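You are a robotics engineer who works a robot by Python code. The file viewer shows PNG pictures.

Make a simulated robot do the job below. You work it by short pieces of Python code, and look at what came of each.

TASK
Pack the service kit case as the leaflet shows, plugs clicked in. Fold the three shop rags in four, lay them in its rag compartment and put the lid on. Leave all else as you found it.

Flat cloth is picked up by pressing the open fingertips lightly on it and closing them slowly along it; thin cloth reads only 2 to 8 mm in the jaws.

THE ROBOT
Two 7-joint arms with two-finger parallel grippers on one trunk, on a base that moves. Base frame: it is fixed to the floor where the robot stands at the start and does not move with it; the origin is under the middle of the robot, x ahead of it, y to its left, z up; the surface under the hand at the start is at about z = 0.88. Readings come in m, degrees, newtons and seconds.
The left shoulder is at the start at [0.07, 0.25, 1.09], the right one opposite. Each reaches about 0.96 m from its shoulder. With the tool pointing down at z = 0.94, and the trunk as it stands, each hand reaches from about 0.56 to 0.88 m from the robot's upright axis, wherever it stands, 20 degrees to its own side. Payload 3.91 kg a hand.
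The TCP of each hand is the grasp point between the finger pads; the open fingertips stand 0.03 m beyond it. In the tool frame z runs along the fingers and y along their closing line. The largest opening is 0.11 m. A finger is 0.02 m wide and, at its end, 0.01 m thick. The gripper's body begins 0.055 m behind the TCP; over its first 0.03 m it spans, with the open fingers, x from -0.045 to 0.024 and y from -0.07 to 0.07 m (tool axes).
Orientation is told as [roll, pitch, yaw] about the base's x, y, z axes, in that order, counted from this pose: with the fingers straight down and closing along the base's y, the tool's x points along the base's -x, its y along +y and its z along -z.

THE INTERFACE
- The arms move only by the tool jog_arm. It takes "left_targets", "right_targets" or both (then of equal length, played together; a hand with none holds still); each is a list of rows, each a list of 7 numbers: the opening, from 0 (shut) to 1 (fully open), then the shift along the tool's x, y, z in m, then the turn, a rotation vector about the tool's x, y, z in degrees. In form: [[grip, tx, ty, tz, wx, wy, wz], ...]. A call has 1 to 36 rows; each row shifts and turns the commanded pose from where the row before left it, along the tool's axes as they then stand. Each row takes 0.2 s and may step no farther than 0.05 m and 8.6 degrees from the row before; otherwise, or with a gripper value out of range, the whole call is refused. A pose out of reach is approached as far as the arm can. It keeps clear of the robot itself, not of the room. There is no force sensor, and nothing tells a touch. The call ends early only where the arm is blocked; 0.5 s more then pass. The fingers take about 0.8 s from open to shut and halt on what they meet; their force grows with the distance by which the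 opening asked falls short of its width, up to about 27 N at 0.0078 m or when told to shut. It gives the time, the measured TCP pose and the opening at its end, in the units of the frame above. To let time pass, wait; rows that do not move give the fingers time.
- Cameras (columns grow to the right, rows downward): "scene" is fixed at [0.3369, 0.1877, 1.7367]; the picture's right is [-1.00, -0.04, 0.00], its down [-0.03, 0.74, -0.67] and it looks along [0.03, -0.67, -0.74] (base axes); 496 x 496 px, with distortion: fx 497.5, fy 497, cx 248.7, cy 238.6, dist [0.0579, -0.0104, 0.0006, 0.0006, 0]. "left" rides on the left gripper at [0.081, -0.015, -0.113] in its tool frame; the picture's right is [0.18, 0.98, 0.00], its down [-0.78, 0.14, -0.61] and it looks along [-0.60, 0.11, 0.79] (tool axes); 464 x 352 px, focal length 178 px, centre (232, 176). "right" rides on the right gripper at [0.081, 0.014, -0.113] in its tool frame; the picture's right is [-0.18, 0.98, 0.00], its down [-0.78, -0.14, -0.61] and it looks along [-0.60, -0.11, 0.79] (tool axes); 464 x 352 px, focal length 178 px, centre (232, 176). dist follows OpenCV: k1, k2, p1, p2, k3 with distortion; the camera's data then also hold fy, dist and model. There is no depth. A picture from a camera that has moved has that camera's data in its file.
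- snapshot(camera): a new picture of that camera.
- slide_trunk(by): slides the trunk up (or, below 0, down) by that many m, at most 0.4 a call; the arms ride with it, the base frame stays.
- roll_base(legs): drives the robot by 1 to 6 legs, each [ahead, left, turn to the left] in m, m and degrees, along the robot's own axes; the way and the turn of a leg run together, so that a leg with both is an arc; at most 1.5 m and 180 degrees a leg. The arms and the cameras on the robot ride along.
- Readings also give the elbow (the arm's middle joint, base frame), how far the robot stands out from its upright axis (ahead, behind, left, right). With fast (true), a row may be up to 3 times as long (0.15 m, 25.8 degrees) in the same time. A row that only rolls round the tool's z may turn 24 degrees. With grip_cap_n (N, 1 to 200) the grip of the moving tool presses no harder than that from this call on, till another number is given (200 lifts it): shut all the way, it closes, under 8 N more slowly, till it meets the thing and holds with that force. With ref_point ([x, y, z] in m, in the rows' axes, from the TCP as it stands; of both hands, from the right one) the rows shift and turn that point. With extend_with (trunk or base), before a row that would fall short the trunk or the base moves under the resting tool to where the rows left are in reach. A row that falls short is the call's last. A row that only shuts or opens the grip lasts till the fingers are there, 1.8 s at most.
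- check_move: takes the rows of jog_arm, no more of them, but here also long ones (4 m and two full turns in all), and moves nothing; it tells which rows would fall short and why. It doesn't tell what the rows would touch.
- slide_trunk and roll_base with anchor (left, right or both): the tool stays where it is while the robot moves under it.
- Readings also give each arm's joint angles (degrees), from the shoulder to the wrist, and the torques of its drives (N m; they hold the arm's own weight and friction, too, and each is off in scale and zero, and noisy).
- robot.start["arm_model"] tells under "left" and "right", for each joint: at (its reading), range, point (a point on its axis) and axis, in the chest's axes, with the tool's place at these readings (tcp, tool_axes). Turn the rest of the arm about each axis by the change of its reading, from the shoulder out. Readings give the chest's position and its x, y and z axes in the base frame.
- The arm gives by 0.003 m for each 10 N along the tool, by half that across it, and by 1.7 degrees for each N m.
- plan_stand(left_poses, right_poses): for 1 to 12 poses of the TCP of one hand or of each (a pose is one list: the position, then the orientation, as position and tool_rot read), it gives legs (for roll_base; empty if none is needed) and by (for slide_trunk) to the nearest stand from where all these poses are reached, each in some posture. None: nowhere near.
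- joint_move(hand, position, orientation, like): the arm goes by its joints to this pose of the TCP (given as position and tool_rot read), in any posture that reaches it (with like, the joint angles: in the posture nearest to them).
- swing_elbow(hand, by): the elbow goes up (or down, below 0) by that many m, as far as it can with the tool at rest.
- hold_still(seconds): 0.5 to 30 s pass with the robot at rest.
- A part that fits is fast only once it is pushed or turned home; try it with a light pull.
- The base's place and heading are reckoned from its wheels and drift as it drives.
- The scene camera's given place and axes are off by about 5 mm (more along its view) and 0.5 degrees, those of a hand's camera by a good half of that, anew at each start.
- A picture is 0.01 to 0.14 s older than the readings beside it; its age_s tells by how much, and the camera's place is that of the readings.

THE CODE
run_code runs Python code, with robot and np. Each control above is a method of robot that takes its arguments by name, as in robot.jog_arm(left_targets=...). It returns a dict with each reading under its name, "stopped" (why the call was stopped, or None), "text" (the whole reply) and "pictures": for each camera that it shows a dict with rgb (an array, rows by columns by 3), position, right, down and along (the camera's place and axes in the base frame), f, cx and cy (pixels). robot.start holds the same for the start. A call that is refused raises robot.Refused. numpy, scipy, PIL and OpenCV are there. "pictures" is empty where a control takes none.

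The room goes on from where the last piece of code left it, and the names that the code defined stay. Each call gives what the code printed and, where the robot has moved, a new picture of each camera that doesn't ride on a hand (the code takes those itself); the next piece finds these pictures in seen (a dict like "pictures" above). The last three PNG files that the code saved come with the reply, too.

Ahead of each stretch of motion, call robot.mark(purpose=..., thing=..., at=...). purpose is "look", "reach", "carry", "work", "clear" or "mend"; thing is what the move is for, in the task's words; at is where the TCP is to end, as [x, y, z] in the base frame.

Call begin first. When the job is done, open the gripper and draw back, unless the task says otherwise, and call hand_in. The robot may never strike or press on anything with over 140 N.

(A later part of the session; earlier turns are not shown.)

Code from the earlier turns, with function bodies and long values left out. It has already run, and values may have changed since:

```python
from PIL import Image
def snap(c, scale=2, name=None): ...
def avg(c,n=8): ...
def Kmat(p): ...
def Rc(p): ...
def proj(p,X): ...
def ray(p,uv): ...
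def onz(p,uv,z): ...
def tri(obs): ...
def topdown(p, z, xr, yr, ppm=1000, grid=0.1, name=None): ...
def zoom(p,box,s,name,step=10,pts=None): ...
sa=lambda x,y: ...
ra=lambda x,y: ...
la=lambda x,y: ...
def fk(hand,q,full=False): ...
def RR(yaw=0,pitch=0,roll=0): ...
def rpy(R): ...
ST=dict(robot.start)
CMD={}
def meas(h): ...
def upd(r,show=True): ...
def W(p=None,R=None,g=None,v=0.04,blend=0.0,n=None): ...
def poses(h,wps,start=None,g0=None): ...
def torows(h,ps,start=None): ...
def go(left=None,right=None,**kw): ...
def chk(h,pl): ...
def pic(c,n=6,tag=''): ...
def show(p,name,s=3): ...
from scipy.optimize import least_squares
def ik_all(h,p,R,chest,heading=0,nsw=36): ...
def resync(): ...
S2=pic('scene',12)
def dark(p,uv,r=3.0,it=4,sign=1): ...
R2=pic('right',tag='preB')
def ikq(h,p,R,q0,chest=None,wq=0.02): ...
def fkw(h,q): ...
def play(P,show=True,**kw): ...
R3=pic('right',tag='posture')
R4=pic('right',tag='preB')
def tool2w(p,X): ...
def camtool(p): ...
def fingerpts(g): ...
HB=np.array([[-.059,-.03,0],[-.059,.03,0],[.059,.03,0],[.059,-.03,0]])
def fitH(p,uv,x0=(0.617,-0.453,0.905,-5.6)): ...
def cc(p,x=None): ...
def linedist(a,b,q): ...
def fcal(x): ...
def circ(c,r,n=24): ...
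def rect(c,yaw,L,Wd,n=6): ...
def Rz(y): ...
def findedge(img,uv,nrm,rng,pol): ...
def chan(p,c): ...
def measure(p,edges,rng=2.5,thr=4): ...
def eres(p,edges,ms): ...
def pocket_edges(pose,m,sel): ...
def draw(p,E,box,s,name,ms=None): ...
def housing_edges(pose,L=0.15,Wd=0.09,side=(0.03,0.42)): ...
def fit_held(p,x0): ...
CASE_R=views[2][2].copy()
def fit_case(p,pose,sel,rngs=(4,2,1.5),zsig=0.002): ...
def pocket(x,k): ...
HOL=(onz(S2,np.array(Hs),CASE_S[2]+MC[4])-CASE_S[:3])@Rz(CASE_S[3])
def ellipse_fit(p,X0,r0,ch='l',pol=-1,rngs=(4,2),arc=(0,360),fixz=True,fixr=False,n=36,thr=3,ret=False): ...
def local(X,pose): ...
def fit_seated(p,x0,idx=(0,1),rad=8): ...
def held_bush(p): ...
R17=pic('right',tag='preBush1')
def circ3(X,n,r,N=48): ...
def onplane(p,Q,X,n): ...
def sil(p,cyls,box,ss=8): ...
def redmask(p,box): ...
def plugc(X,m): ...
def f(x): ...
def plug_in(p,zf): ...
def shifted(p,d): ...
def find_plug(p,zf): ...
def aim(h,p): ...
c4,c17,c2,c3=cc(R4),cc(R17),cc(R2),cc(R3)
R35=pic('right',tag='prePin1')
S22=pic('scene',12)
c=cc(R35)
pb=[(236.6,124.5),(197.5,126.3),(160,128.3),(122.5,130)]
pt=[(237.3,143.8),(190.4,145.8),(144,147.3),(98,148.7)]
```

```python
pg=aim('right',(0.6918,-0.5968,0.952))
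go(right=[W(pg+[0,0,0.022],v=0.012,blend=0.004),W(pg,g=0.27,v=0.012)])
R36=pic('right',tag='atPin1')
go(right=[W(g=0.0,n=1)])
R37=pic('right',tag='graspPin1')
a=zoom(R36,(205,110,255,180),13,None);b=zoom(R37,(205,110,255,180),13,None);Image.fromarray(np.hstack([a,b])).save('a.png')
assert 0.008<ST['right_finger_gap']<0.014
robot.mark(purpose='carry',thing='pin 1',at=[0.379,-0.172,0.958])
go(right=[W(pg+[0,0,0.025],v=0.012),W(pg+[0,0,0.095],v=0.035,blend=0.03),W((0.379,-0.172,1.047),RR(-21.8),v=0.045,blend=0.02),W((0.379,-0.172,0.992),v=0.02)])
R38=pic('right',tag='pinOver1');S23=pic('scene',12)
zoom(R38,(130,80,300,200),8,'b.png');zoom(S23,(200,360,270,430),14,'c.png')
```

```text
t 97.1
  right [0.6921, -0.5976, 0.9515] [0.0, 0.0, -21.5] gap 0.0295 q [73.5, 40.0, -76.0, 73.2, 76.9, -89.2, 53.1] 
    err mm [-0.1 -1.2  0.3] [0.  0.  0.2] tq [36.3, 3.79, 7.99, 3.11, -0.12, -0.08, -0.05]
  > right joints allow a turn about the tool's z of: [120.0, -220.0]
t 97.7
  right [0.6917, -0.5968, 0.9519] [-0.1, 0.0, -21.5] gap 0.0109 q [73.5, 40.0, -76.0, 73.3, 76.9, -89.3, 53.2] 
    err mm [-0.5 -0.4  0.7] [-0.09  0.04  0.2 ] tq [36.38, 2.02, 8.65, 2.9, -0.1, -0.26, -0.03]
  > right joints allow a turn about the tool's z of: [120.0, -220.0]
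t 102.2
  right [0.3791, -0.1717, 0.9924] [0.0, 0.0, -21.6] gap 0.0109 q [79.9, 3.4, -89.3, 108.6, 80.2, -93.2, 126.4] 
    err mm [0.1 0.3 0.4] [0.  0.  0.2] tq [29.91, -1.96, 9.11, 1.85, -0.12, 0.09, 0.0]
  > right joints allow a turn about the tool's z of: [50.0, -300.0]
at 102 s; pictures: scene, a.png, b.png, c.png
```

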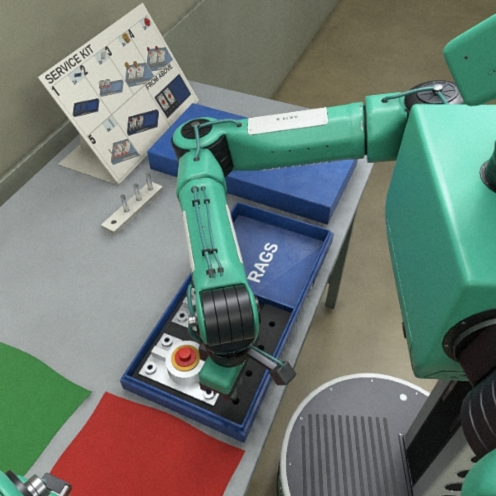

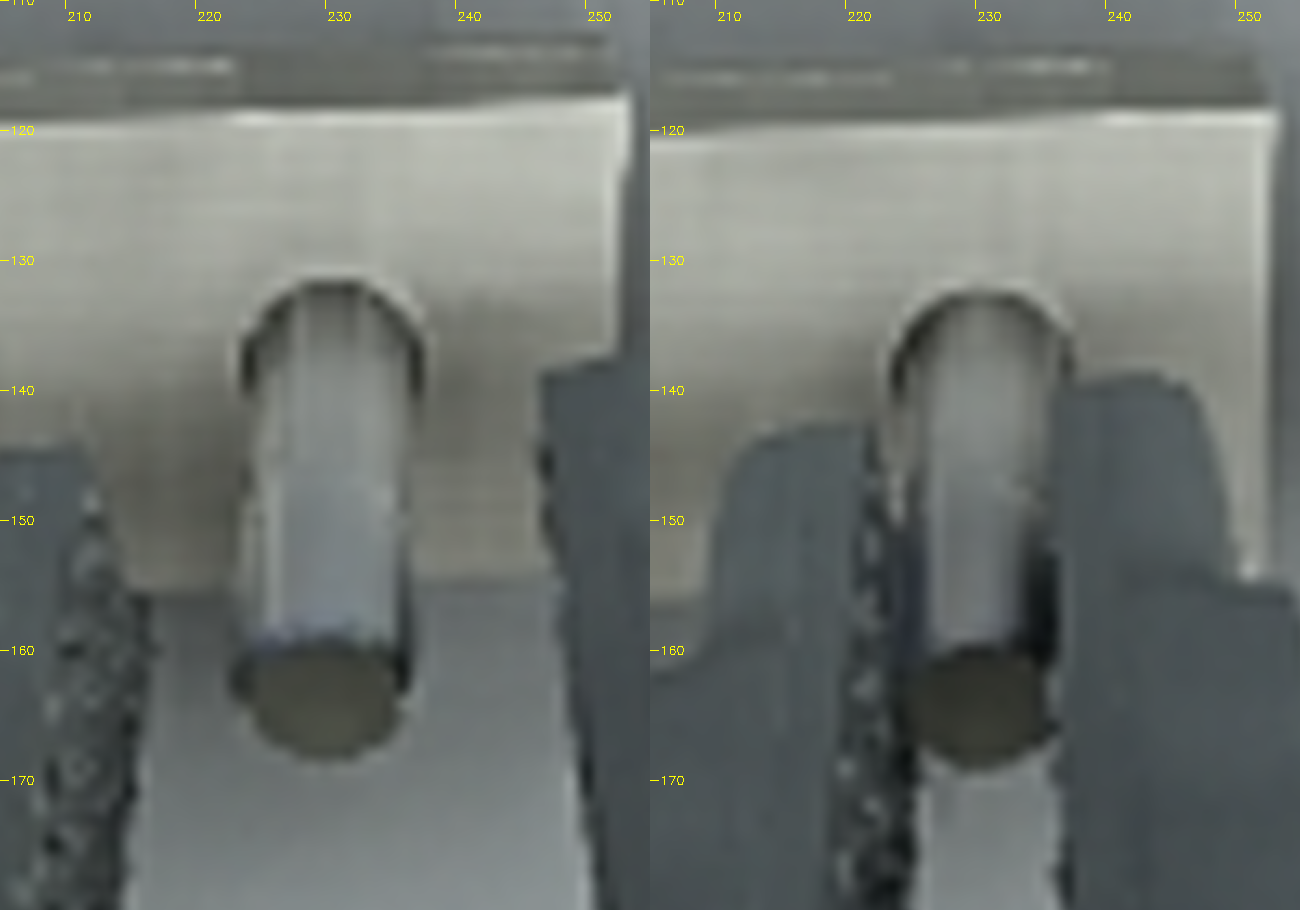

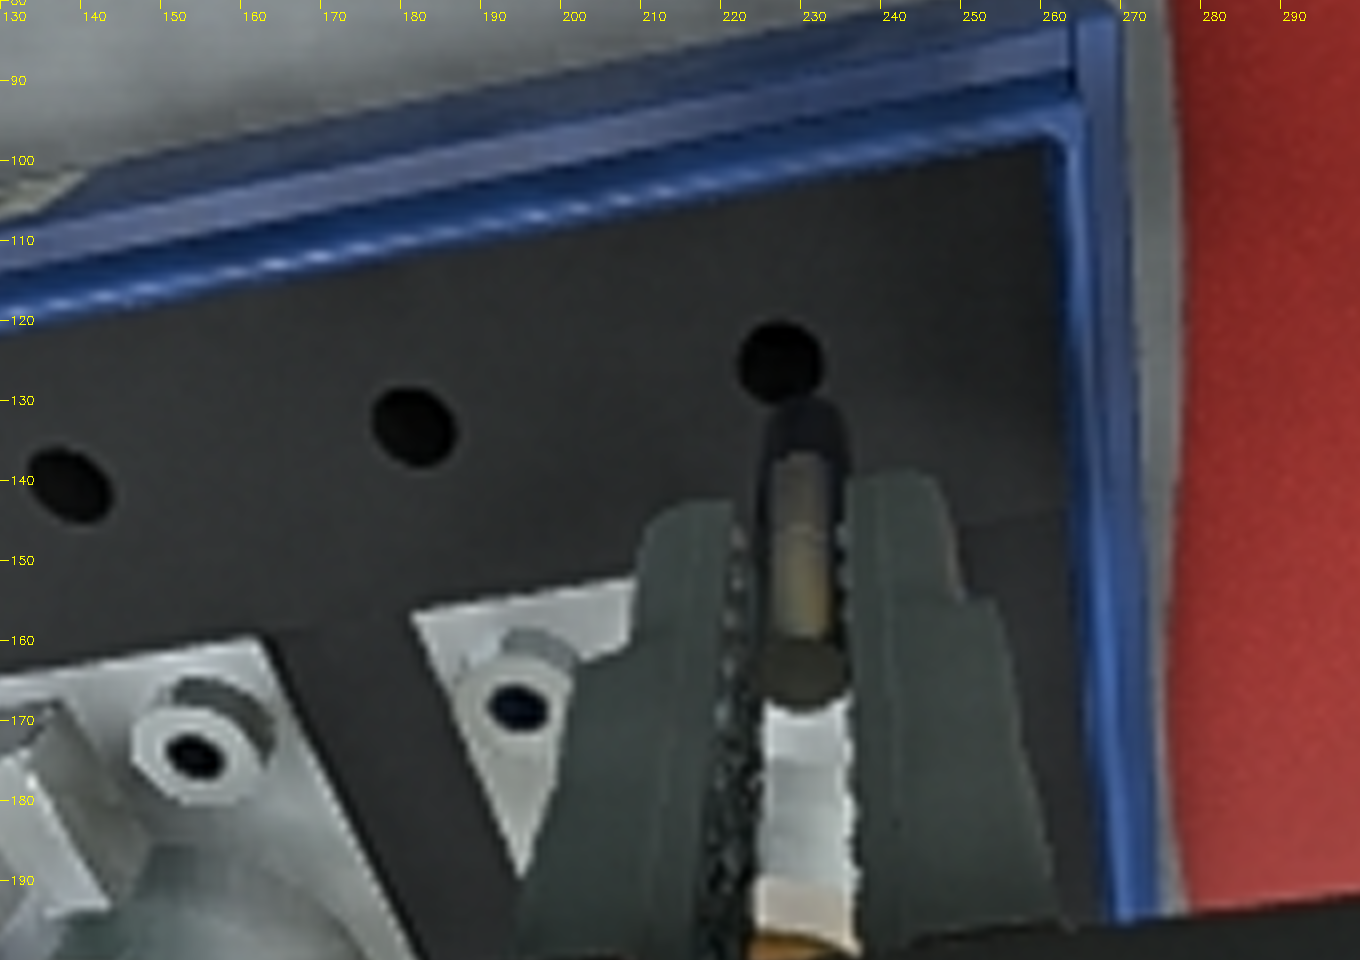

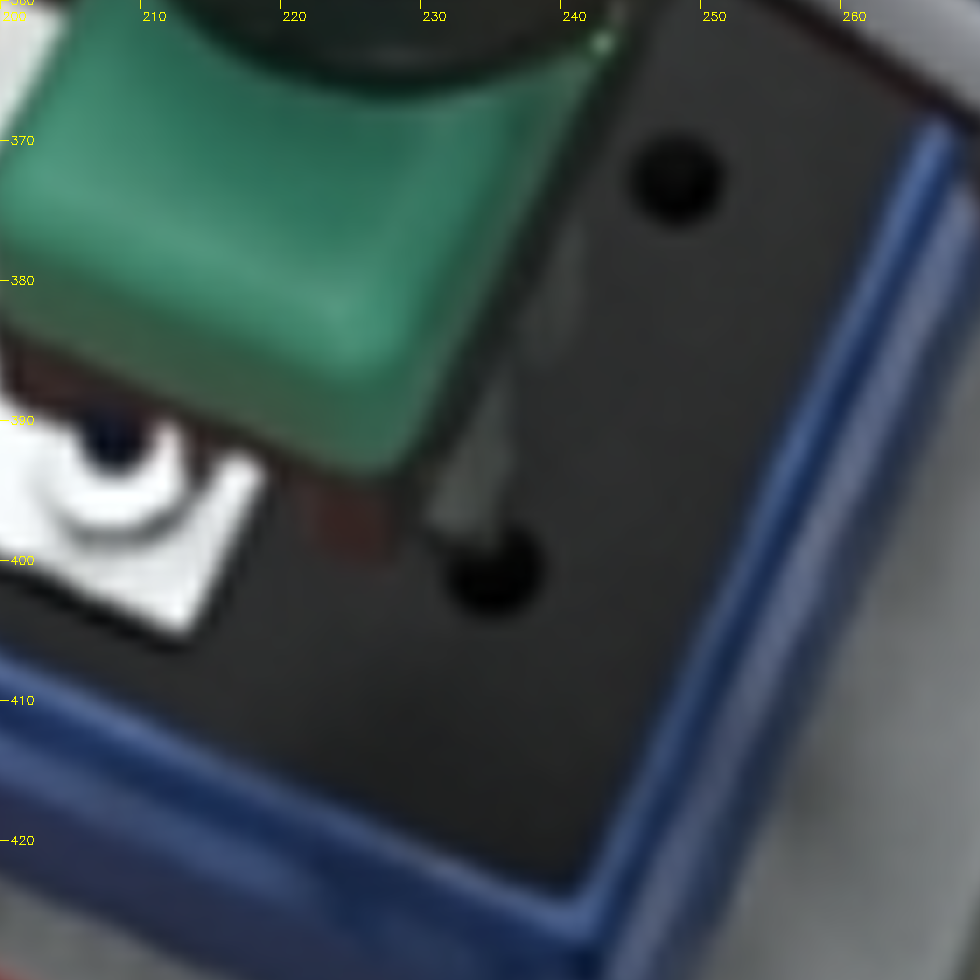

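```python
c35,c36,c37,c38=cc(R35),cc(R36),cc(R37),cc(R38)
print('top',tri([(c35,(237.3,143.8)),(c36,(230.0,163.8))]))
for z in(0.894,0.897,0.90):
    print(z,[ellipse_fit(c,np.array([0.692,-0.597,z]),0.007,'l',-1,rngs=(2,1.2),arc=(70,250),n=24)[[0,1,3]] for c in(c35,c36,c37)])
def holes(p,ks,z0=0.908,pose=None):
    c=cc(p);pose=CASE_R if pose is None else pose;o=[]
    for k in ks:
        X=pose[:3]+Rz(pose[3])@HOL[k];X[2]=z0;u=dark(p,proj(c,X),8);o.append(ellipse_fit(c,onz(c,u,z0),0.0063,'l',-1,rngs=(2,1.2),thr=2))
    return np.array(o)
for z in(0.906,0.909):
    h=holes(R38,(0,1,2),z);print(z,h,np.linalg.norm(np.diff(h[:,:2],axis=0),axis=1))
print('housing A',least_squares(lambda x:(proj(c38,np.r_[HB[[0]]@Rz(-21.35).T+x,HB[[1]]@Rz(-21.7).T+x+[-0.0426,-0.1103,0]])-np.array([dark(R38,(195,168.3),5),dark(R38,(154.3,174.5),5)])).ravel(),[0.469,-0.234,0.911]).x)
t=R38['tool'][0];print('tcp',t)
for dz in(0.066,0.068,0.07):
    print(dz,ellipse_fit(c38,np.array([t[0],t[1],t[2]-dz]),0.006,'br',0,rngs=(2,1.2),arc=(70,250),n=24,thr=0.5,fixr=True))
g=np.clip((R38['rgb'].astype(float)-10)*4,0,255).astype(np.uint8)
zoom(g,(210,112,250,152),25,'a.png',step=5,pts=proj(c38,circ((t[0],t[1],t[2]-0.068),0.006)))
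```

```text
top (array([ 0.6888, -0.5954,  0.9486]), [0.0, 0.0])
0.894 [array([ 0.6928, -0.5972,  0.0072]), array([ 0.6929, -0.5979,  0.0073]), array([ 0.6933, -0.5977,  0.0075])]
0.897 [array([ 0.6917, -0.5966,  0.0071]), array([ 0.6917, -0.5971,  0.0072]), array([ 0.6921, -0.5969,  0.0073])]
0.9 [array([ 0.6907, -0.596 ,  0.007 ]), array([ 0.6905, -0.5963,  0.007 ]), array([ 0.6908, -0.5961,  0.0072])]
0.906 [[ 0.3761 -0.1741  0.906   0.0061]
 [ 0.3555 -0.2258  0.906   0.0062]
 [ 0.335  -0.2771  0.906   0.0061]] [0.0556 0.0552]
0.909 [[ 0.3751 -0.1734  0.909   0.006 ]
 [ 0.3549 -0.2243  0.909   0.0061]
 [ 0.3347 -0.2748  0.909   0.0061]] [0.0548 0.0544]
housing A [ 0.4671 -0.2355  0.9111]
tcp [ 0.3791 -0.1717  0.9924]
0.066 [ 0.3801 -0.1725  0.9264  0.006 ]
0.068 [ 0.3808 -0.1729  0.9244  0.006 ]
0.07 [ 0.3808 -0.1714  0.9224  0.006 ]
at 102 s; pictures: a.png
```

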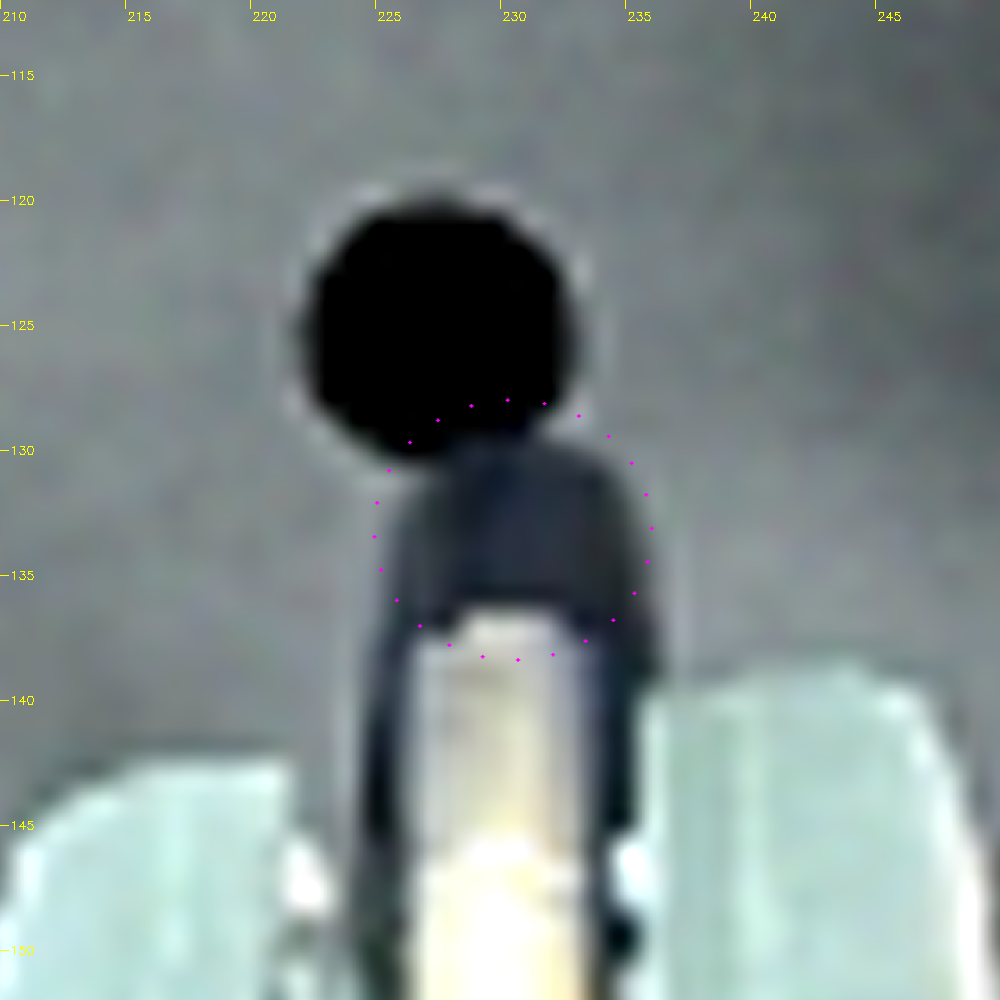

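```python
pg=aim('right',(0.3761,-0.1742,0.977))
go(right=[W(pg+[0,0,0.005],v=0.007),W(pg,v=0.005)])
def pincheck(p,k,others,zb=0.9045,name='a.png'):
    c=cc(p);t=p['tool'][0]
    h=holes(p,others,zb);print('other holes',h)
    X=h[0,:3]+Rz(-21.6)@np.array([0,0.0561*(others[0]-k),0])
    e=ellipse_fit(c,X,0.0062,'l',-1,rngs=(1.5,1.0),arc=(95,225),n=20,thr=2,fixr=True)
    print('hole by neighbours',X,'by its arc',e,'tcp',t,'hole-tcp mm',(X-t)[:2]*1000,(e[:3]-t)[:2]*1000)
    g=np.clip((p['rgb'].astype(float)-10)*4,0,255).astype(np.uint8)
    zoom(g,(210,112,250,152),25,name,step=5,pts=proj(c,np.r_[circ((t[0]+.0005,t[1]-.0002,zb),0.0055),circ((t[0]+.0005,t[1]-.0002,t[2]-0.067),0.0055,8)]))
    return X,e
R39=pic('right',12,tag='pinLow1');pincheck(R39,0,(1,2))
```

```text
t 103.1
  right [0.3758, -0.1742, 0.977] [0.1, 0.1, -21.6] gap 0.0109 q [78.6, 3.7, -90.6, 108.9, 78.6, -92.3, 126.5] 
    err mm [-0.2  0.3  0.4] [0.13 0.06 0.2 ] tq [29.84, -1.4, 9.31, 2.74, -0.1, -0.04, 0.13]
  > right joints allow a turn about the tool's z of: [50.0, -300.0]
other holes [[ 0.3558 -0.2267  0.9045  0.0063]
 [ 0.3351 -0.2784  0.9045  0.0062]]
hole by neighbours [ 0.3764 -0.1746  0.9045] by its arc [ 0.3764 -0.1745  0.9045  0.0062] tcp [ 0.3758 -0.1742  0.977 ] hole-tcp mm [ 0.6148 -0.3689] [ 0.6237 -0.3407]
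at 103 s; pictures: scene, a.png
```

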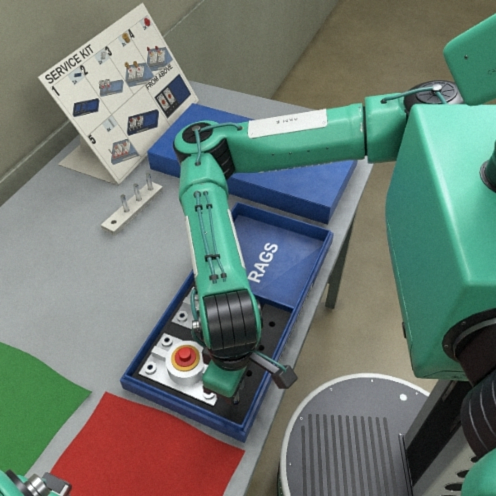

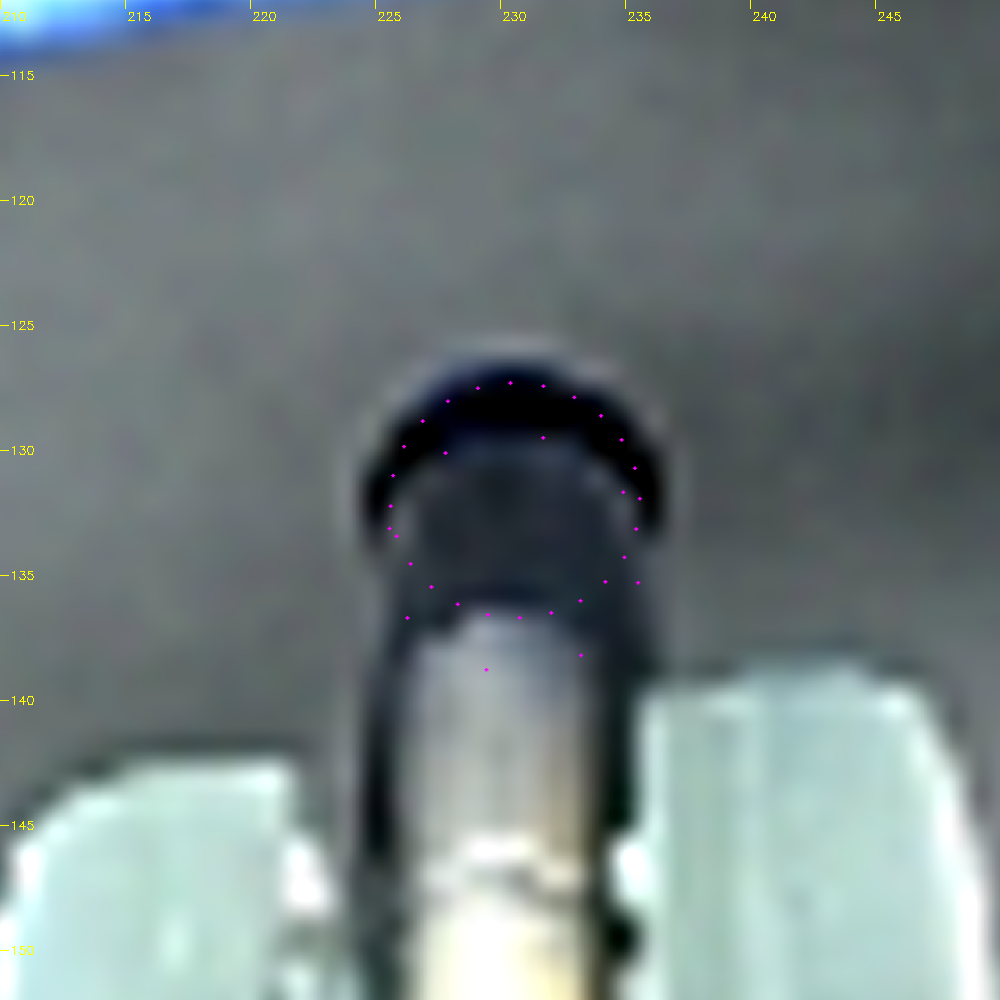

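```python
p0=CMD['right'][0].copy()
go(right=[W(p0+[0.0001,-0.0001,-0.011],v=0.004)])
R40=pic('right',tag='pinIn1a')
if (meas('right')[0]-CMD['right'][0])[2]<0.0015:
    go(right=[W(p0+[0.0001,-0.0001,-0.0225],v=0.005)])
R41=pic('right',tag='pinIn1')
a=zoom(R40,(205,110,255,180),13,None);b=zoom(R41,(205,110,255,180),13,None);Image.fromarray(np.clip(np.hstack([a,b])*2.0,0,255).astype(np.uint8)).save('a.png')
```

```text
t 104.0
  right [0.3759, -0.1747, 0.9665] [0.0, 0.1, -21.6] gap 0.0109 q [77.8, 3.9, -91.5, 108.7, 77.5, -91.6, 126.3] 
    err mm [-0.2 -0.1  0.9] [0.04 0.09 0.2 ] tq [29.52, -1.1, 8.42, 2.48, 0.01, 0.15, 0.01]
  > right joints allow a turn about the tool's z of: [50.0, -300.0]
t 105.0
  right [0.3761, -0.1744, 0.9547] [0.1, 0.1, -21.6] gap 0.0109 q [76.9, 3.9, -92.4, 108.3, 76.4, -90.9, 126.0] 
    err mm [0.  0.2 0.6] [0.13 0.06 0.2 ] tq [29.9, -2.17, 8.71, 2.95, -0.11, -0.14, 0.0]
  > right joints allow a turn about the tool's z of: [50.0, -300.0]
at 105 s; pictures: scene, a.png
```

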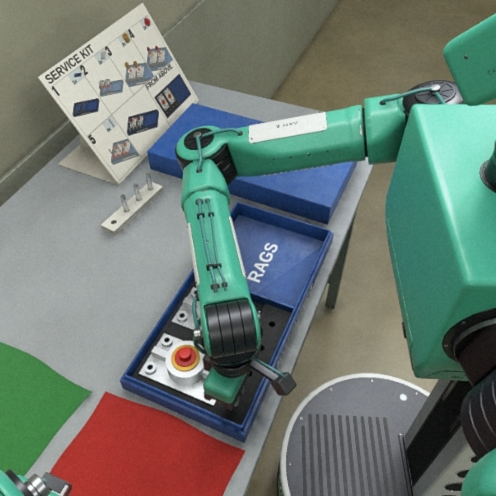

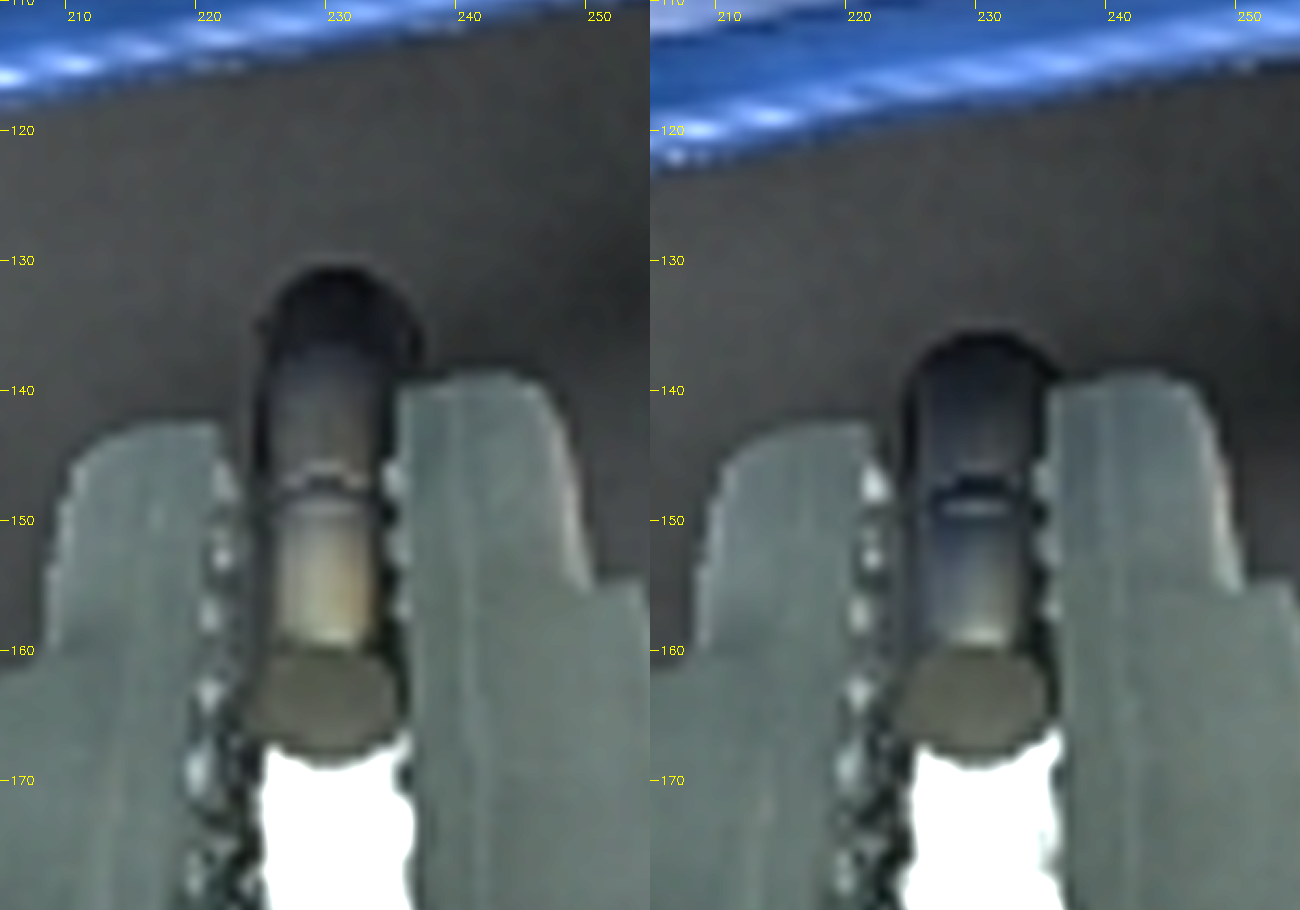

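```python
go(right=[W(CMD['right'][0]+[0,0,-0.005],v=0.0025)])
R42=pic('right',tag='pinSeat1')
p0=CMD['right'][0].copy()
robot.mark(purpose='clear',thing='pin 1',at=[0.376,-0.1744,1.0])
go(right=[W(p0+[0,0,0.004],g=0.27,n=2)],show=False)
R43=pic('right',tag='pinRel1')
robot.mark(purpose='reach',thing='pin 2',at=[0.669,-0.636,0.952])
go(right=[W((p0[0],p0[1],1.02),g=0.27,v=0.03,blend=0.02),W((0.6695,-0.6365,1.01),RR(-21.7),v=0.045,blend=0.015),W((0.6695,-0.6365,0.982),v=0.02)])
R44=pic('right',tag='prePin2');S24=pic('scene',12)
a=zoom(R42,(205,110,255,180),13,None);b=zoom(R43,(205,110,255,180),13,None);Image.fromarray(np.clip(np.hstack([a,b])*2.0,0,255).astype(np.uint8)).save('a.png')
def rackhole(p,X):
    c=cc(p);e=ellipse_fit(c,np.array([X[0],X[1],0.897]),0.007,'l',-1,rngs=(3,1.5,1.2),arc=(70,250),n=24);print('rack hole',e)
    zoom(p,(180,100,280,180),10,'b.png',pts=proj(c,np.r_[circ(e[:3],e[3]),circ((e[0],e[1],0.943),0.005)]));return e
e=rackhole(R44,(0.6695,-0.6365));zoom(S24,(160,300,300,440),8,'c.png')
```

```text
t 105.6
  right [0.3758, -0.1745, 0.9519] [0.1, 0.1, -21.6] gap 0.0109 q [76.6, 3.9, -92.6, 108.1, 76.0, -90.7, 125.9] 
    err mm [-0.3  0.1  2.8] [0.13 0.06 0.2 ] tq [26.57, -1.66, 7.27, 1.95, -0.09, 0.33, -0.05]
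  > right joints allow a turn about the tool's z of: [50.0, -300.0]
t 110.0
  right [0.6687, -0.6371, 0.9835] [-0.1, -0.2, -21.5] gap 0.0298 q [80.9, 47.2, -84.6, 79.0, 83.9, -87.2, 53.0] 
    err mm [-0.8 -0.6  1.5] [-0.17 -0.15  0.2 ] tq [35.3, 2.44, 8.16, 1.73, -0.12, -0.12, 0.02]
  > right joints allow a turn about the tool's z of: [120.0, -220.0]
rack hole [ 0.6694 -0.6364  0.897   0.0071]
at 110 s; pictures: scene, a.png, b.png, c.png
```

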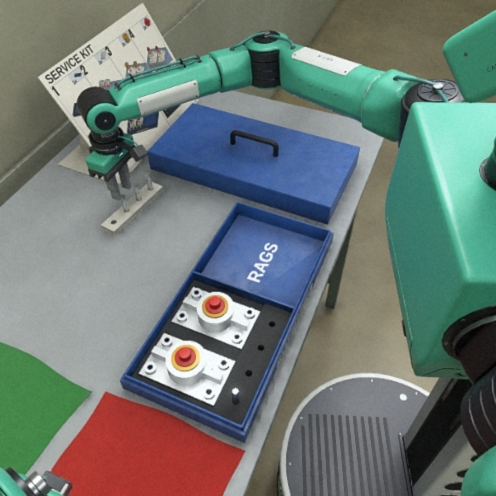

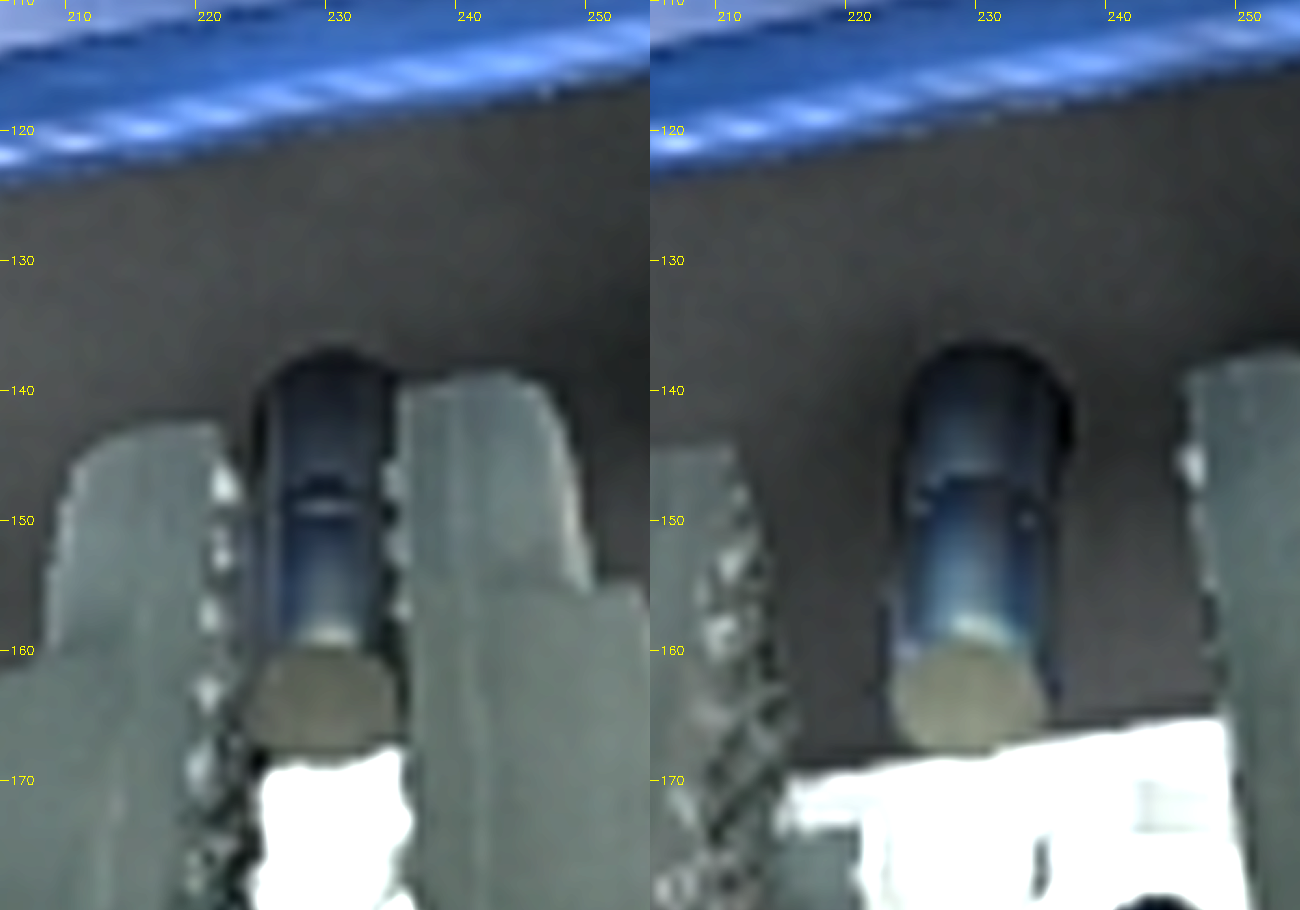

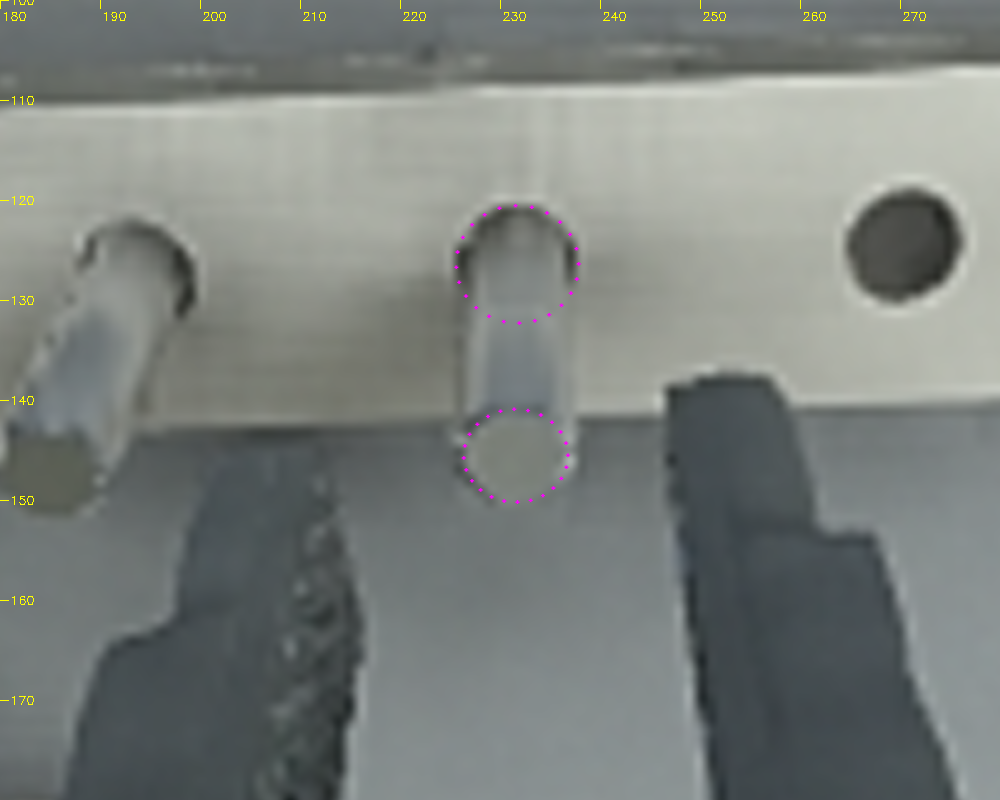

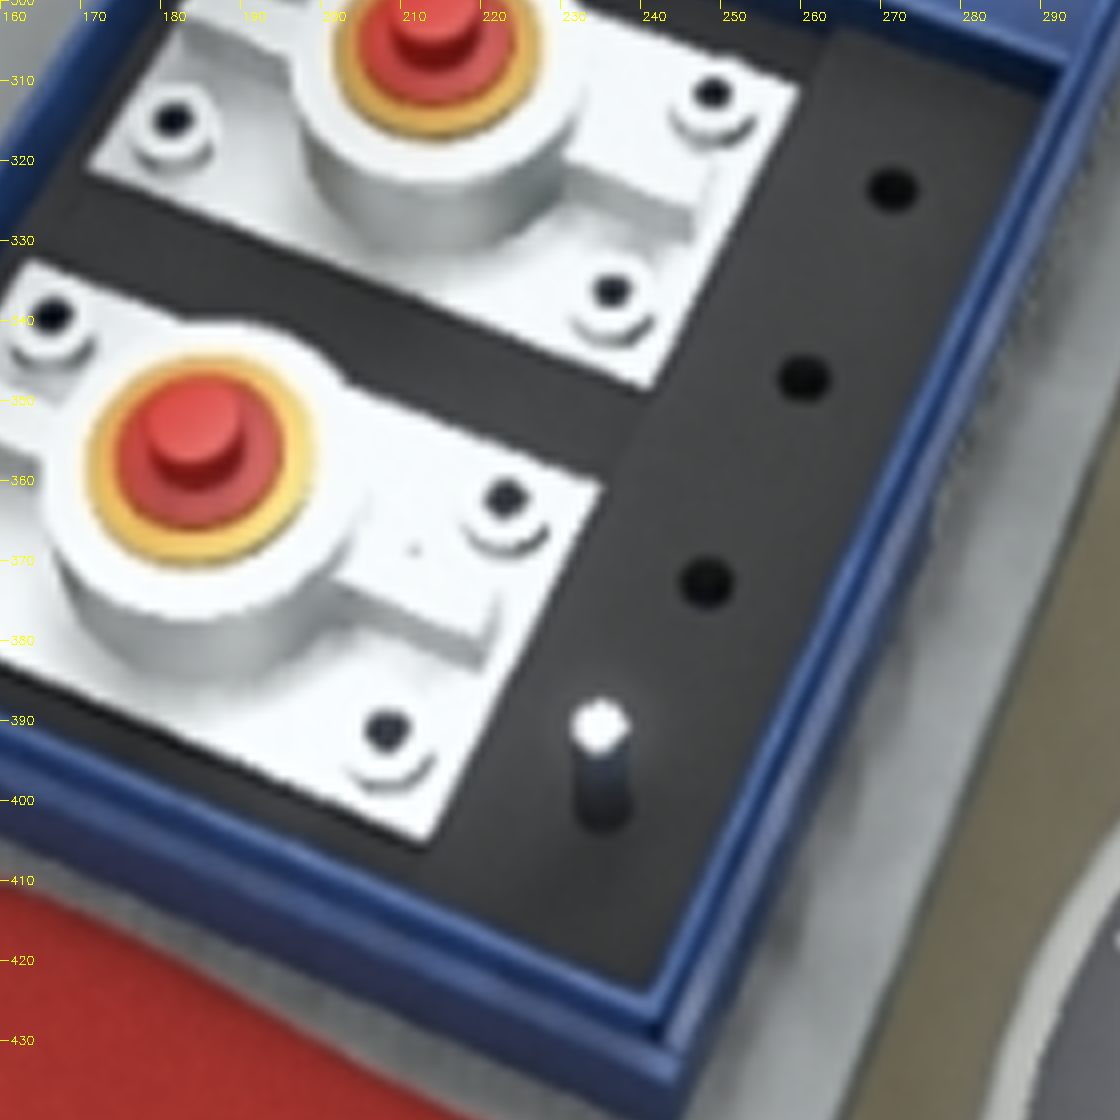

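```python
def take_pin(n,e,hole):
    pg=aim('right',(e[0]-0.0002,e[1],0.952))
    go(right=[W(pg+[0,0,0.022],v=0.012,blend=0.004),W(pg,v=0.012),W(g=0.0,n=1)])
    p=pic('right',tag=f'graspPin{n}');h=ellipse_fit(cc(p),np.array([e[0],e[1],0.897]),0.0072,'l',-1,rngs=(2,1.2),arc=(85,235),n=24)
    print('rack hole - tcp mm',(h[:3]-p['tool'][0])[:2]*1000)
    assert 0.008<ST['right_finger_gap']<0.014
    robot.mark(purpose='carry',thing=f'pin {n}',at=[hole[0],hole[1],0.952])
    go(right=[W(pg+[0,0,0.025],v=0.012),W(pg+[0,0,0.095],v=0.035,blend=0.03),W((hole[0],hole[1],1.047),RR(-21.8),v=0.045,blend=0.02),W((hole[0],hole[1],0.99),v=0.022,blend=0.003),W((hole[0],hole[1],0.976),v=0.008)])
    return pic('right',12,tag=f'pinLow{n}')
R45=take_pin(2,e,(0.3558,-0.2268));X,ee=pincheck(R45,1,(2,3))
```

```text
t 111.5
  right [0.6697, -0.6364, 0.9516] [-0.1, -0.2, -22.0] gap 0.0109 q [78.1, 46.5, -84.9, 77.7, 82.5, -84.6, 53.1] 
    err mm [-0.3 -0.6  1.1] [-0.17 -0.15 -0.3 ] tq [34.45, 3.13, 8.57, 1.57, 0.03, -0.12, -0.05]
  > right joints allow a turn about the tool's z of: [120.0, -220.0]
rack hole - tcp mm [-0.6304  0.3566]
t 116.2
  right [0.3555, -0.2264, 0.9759] [0.2, 0.1, -21.6] gap 0.0109 q [78.8, 10.7, -91.9, 118.4, 78.2, -91.5, 129.2] 
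    err mm [-0.3  0.4 -0.1] [0.22 0.02 0.2 ] tq [28.06, -0.23, 8.13, 2.81, -0.11, -0.07, 0.02]
  > right joints allow a turn about the tool's z of: [50.0, -300.0]
other holes [[ 0.3355 -0.2789  0.9045  0.0063]
 [ 0.3148 -0.3307  0.9045  0.0063]]
hole by neighbours [ 0.3561 -0.2267  0.9045] by its arc [ 0.356  -0.2268  0.9045  0.0062] tcp [ 0.3555 -0.2264  0.9759] hole-tcp mm [ 0.6163 -0.3346] [ 0.456  -0.3928]
at 116 s; pictures: scene, a.png
```

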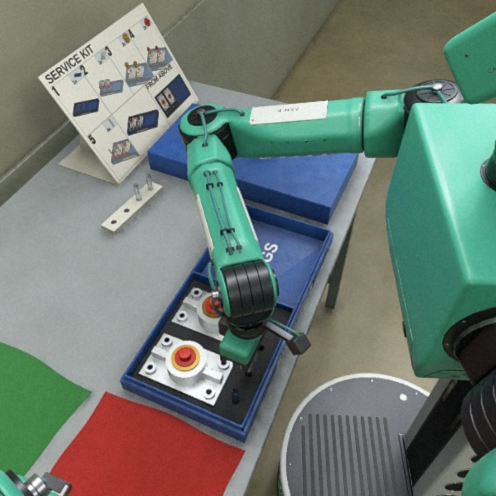

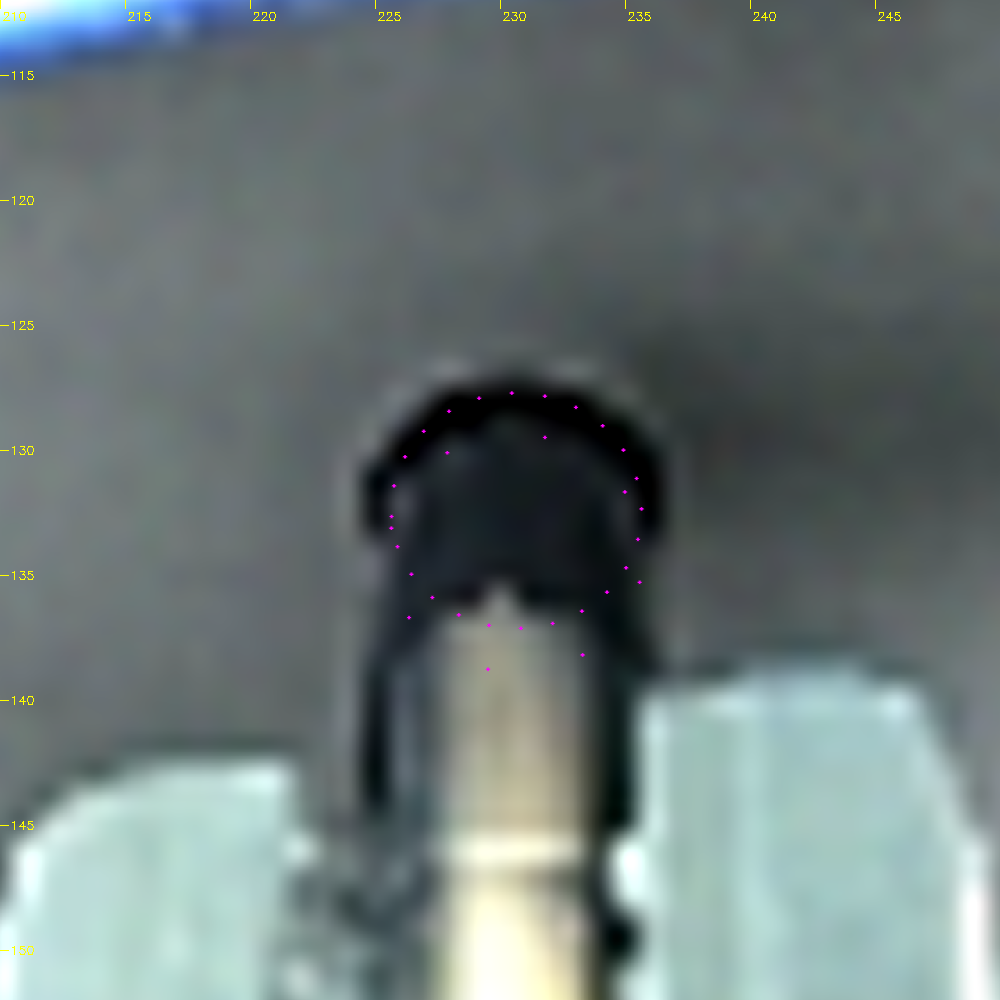

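```python
def insert_pin(n,da,db=0):
    p0=CMD['right'][0]+Rz(-21.6)@np.array([da,db,0]);z0=meas('right')[0][2]
    go(right=[W(p0+[0,0,-0.003],v=0.003),W(p0+[0,0,0.9645-z0],v=0.0045)])
    assert (meas('right')[0]-CMD['right'][0])[2]<0.002, 'pin meets resistance'
    go(right=[W(p0+[0,0,0.950-z0],v=0.005)])
    assert meas('right')[0][2]<0.954,'not down'
    return pic('right',tag=f'pinSeat{n}')
def next_pin(n,X):
    p0=CMD['right'][0].copy()
    robot.mark(purpose='clear',thing=f'pin {n-1}',at=[p0[0],p0[1],1.0])
    go(right=[W(p0+[0,0,0.004],g=0.27,n=2)],show=False)
    robot.mark(purpose='reach',thing=f'pin {n}',at=[X[0],X[1],0.952])
    go(right=[W((p0[0],p0[1],1.02),g=0.27,v=0.03,blend=0.02),W((X[0],X[1],1.01),RR(-21.7),v=0.045,blend=0.015),W((X[0],X[1],0.982),v=0.02)])
    return pic('right',tag=f'prePin{n}')
R46=insert_pin(2,0.0008)
R47=next_pin(3,(0.6475,-0.6755));e=rackhole(R47,(0.6475,-0.6755));zoom(pic('scene',8),(160,300,300,440),8,'c.png')
```

```text
t 117.4
  right [0.3565, -0.2267, 0.9647] [0.2, 0.1, -21.6] gap 0.0109 q [78.4, 10.8, -93.4, 117.9, 77.1, -90.2, 128.9] 
    err mm [-0.   0.4  0.1] [0.22 0.02 0.2 ] tq [28.66, -0.88, 8.28, 3.1, -0.12, 0.02, 0.02]
  > right joints allow a turn about the tool's z of: [50.0, -300.0]
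t 118.2
  right [0.3564, -0.2269, 0.9521] [0.2, 0.2, -21.5] gap 0.0109 q [77.3, 10.9, -94.4, 117.4, 75.6, -89.4, 128.5] 
    err mm [-0.1  0.2  2. ] [0.26 0.11 0.3 ] tq [27.14, 0.27, 6.9, 2.4, -0.15, 0.12, -0.05]
  > right joints allow a turn about the tool's z of: [50.0, -300.0]
t 123.2
  right [0.6464, -0.6757, 0.9827] [0.3, -0.1, -21.9] gap 0.0298 q [81.7, 52.9, -86.7, 82.2, 85.5, -85.6, 51.1] 
    err mm [-1.1 -0.2  0.7] [ 0.24 -0.2  -0.2 ] tq [31.66, 2.57, 8.92, 1.79, -0.05, -0.16, 0.09]
  > right joints allow a turn about the tool's z of: [120.0, -220.0]
rack hole [ 0.6475 -0.6759  0.897   0.0071]
at 123 s; pictures: scene, b.png, c.png
```

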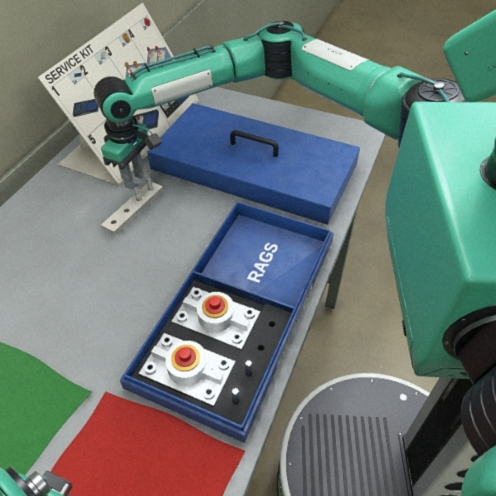

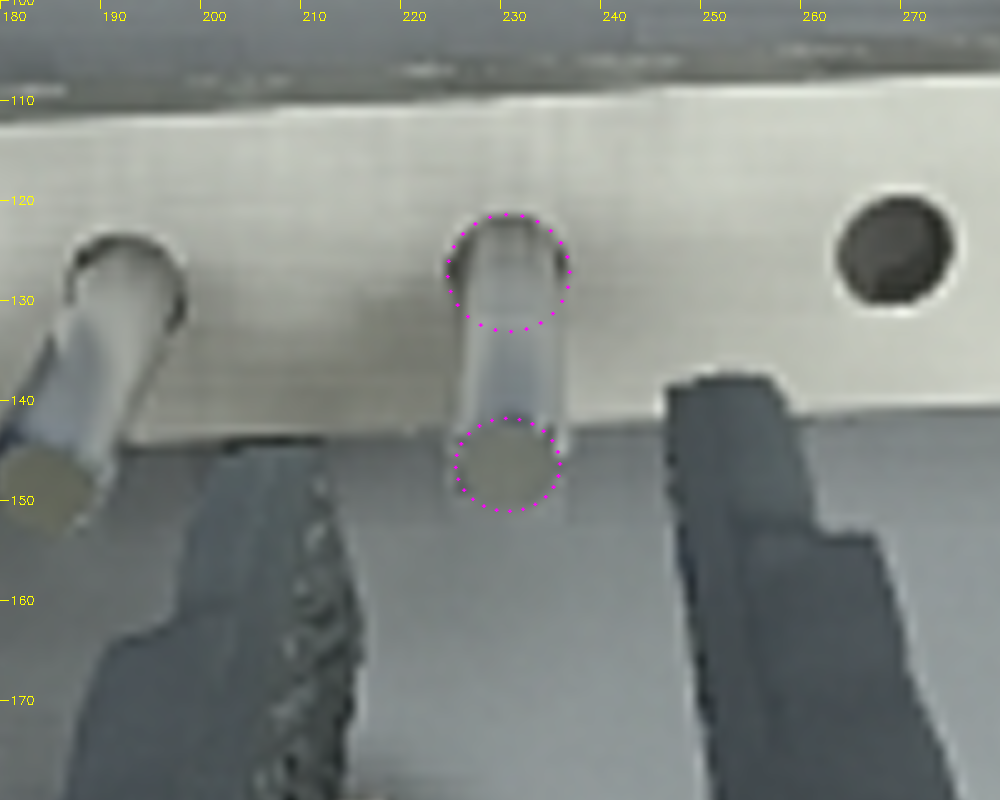

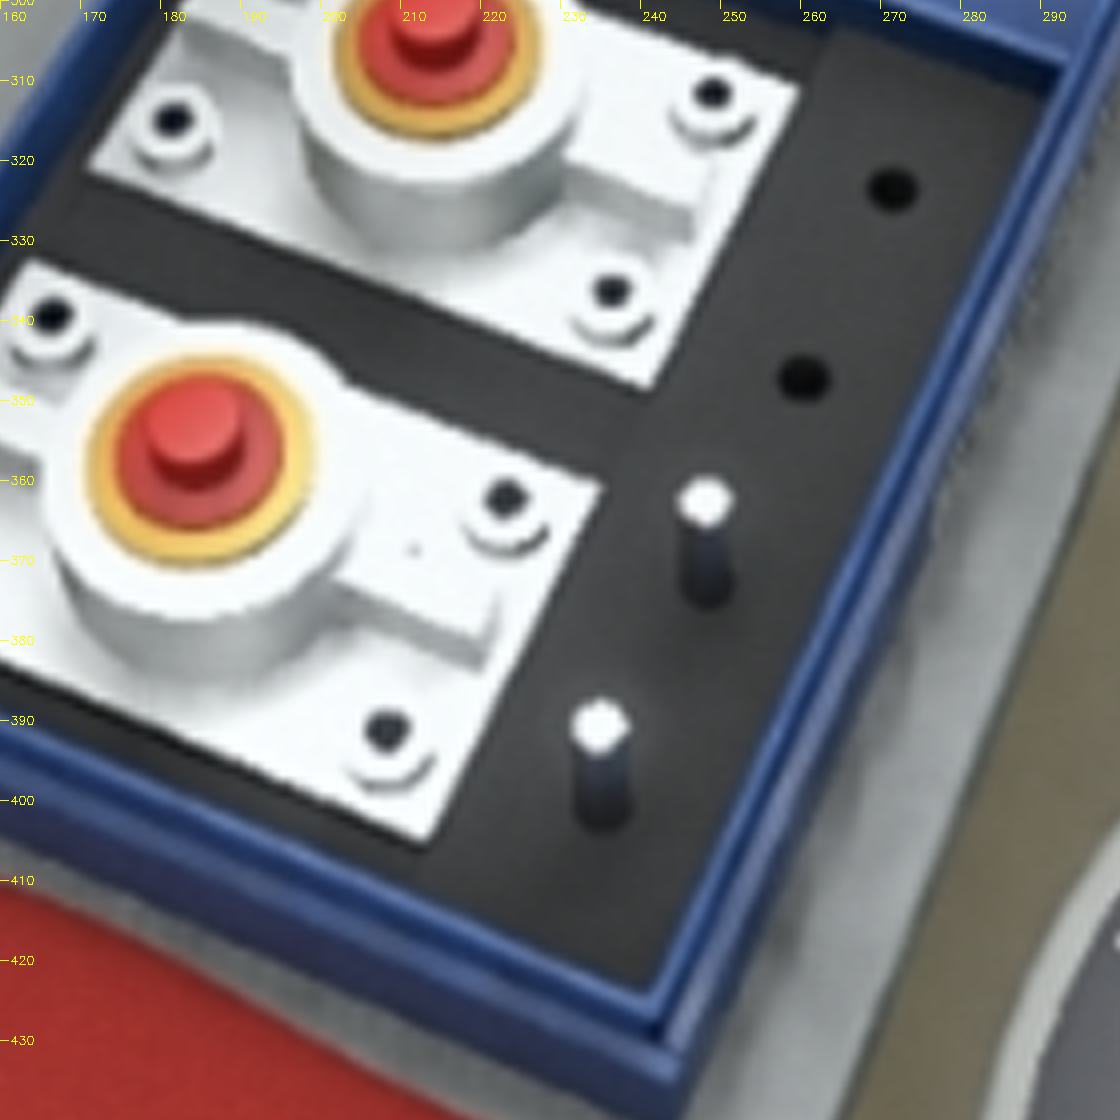

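```python
R48=take_pin(3,e,(0.3356,-0.2791));X,ee=pincheck(R48,2,(3,))
```

```text
t 124.7
  right [0.6477, -0.6758, 0.952] [0.2, 0.1, -21.8] gap 0.0109 q [79.0, 52.1, -87.0, 80.9, 84.3, -83.0, 50.6] 
    err mm [-0.7 -0.1  0.7] [ 0.22  0.02 -0.1 ] tq [31.57, 3.01, 8.76, 1.73, -0.06, -0.15, 0.02]
  > right joints allow a turn about the tool's z of: [120.0, -220.0]
rack hole - tcp mm [-0.707   0.4674]
t 129.4
  right [0.335, -0.2784, 0.9763] [0.1, 0.0, -22.0] gap 0.0109 q [80.1, 17.7, -93.9, 127.1, 78.0, -90.2, 131.6] 
    err mm [-0.6  0.7  0.3] [ 0.09 -0.04 -0.2 ] tq [27.45, -0.95, 7.49, 2.12, -0.1, -0.1, 0.04]
  > right joints allow a turn about the tool's z of: [50.0, -300.0]
other holes [[ 0.3152 -0.3311  0.9045  0.0062]]
hole by neighbours [ 0.3358 -0.2789  0.9045] by its arc [ 0.3358 -0.2789  0.9045  0.0062] tcp [ 0.335  -0.2784  0.9763] hole-tcp mm [ 0.8098 -0.5181] [ 0.8087 -0.5049]
at 129 s; pictures: scene, a.png
```

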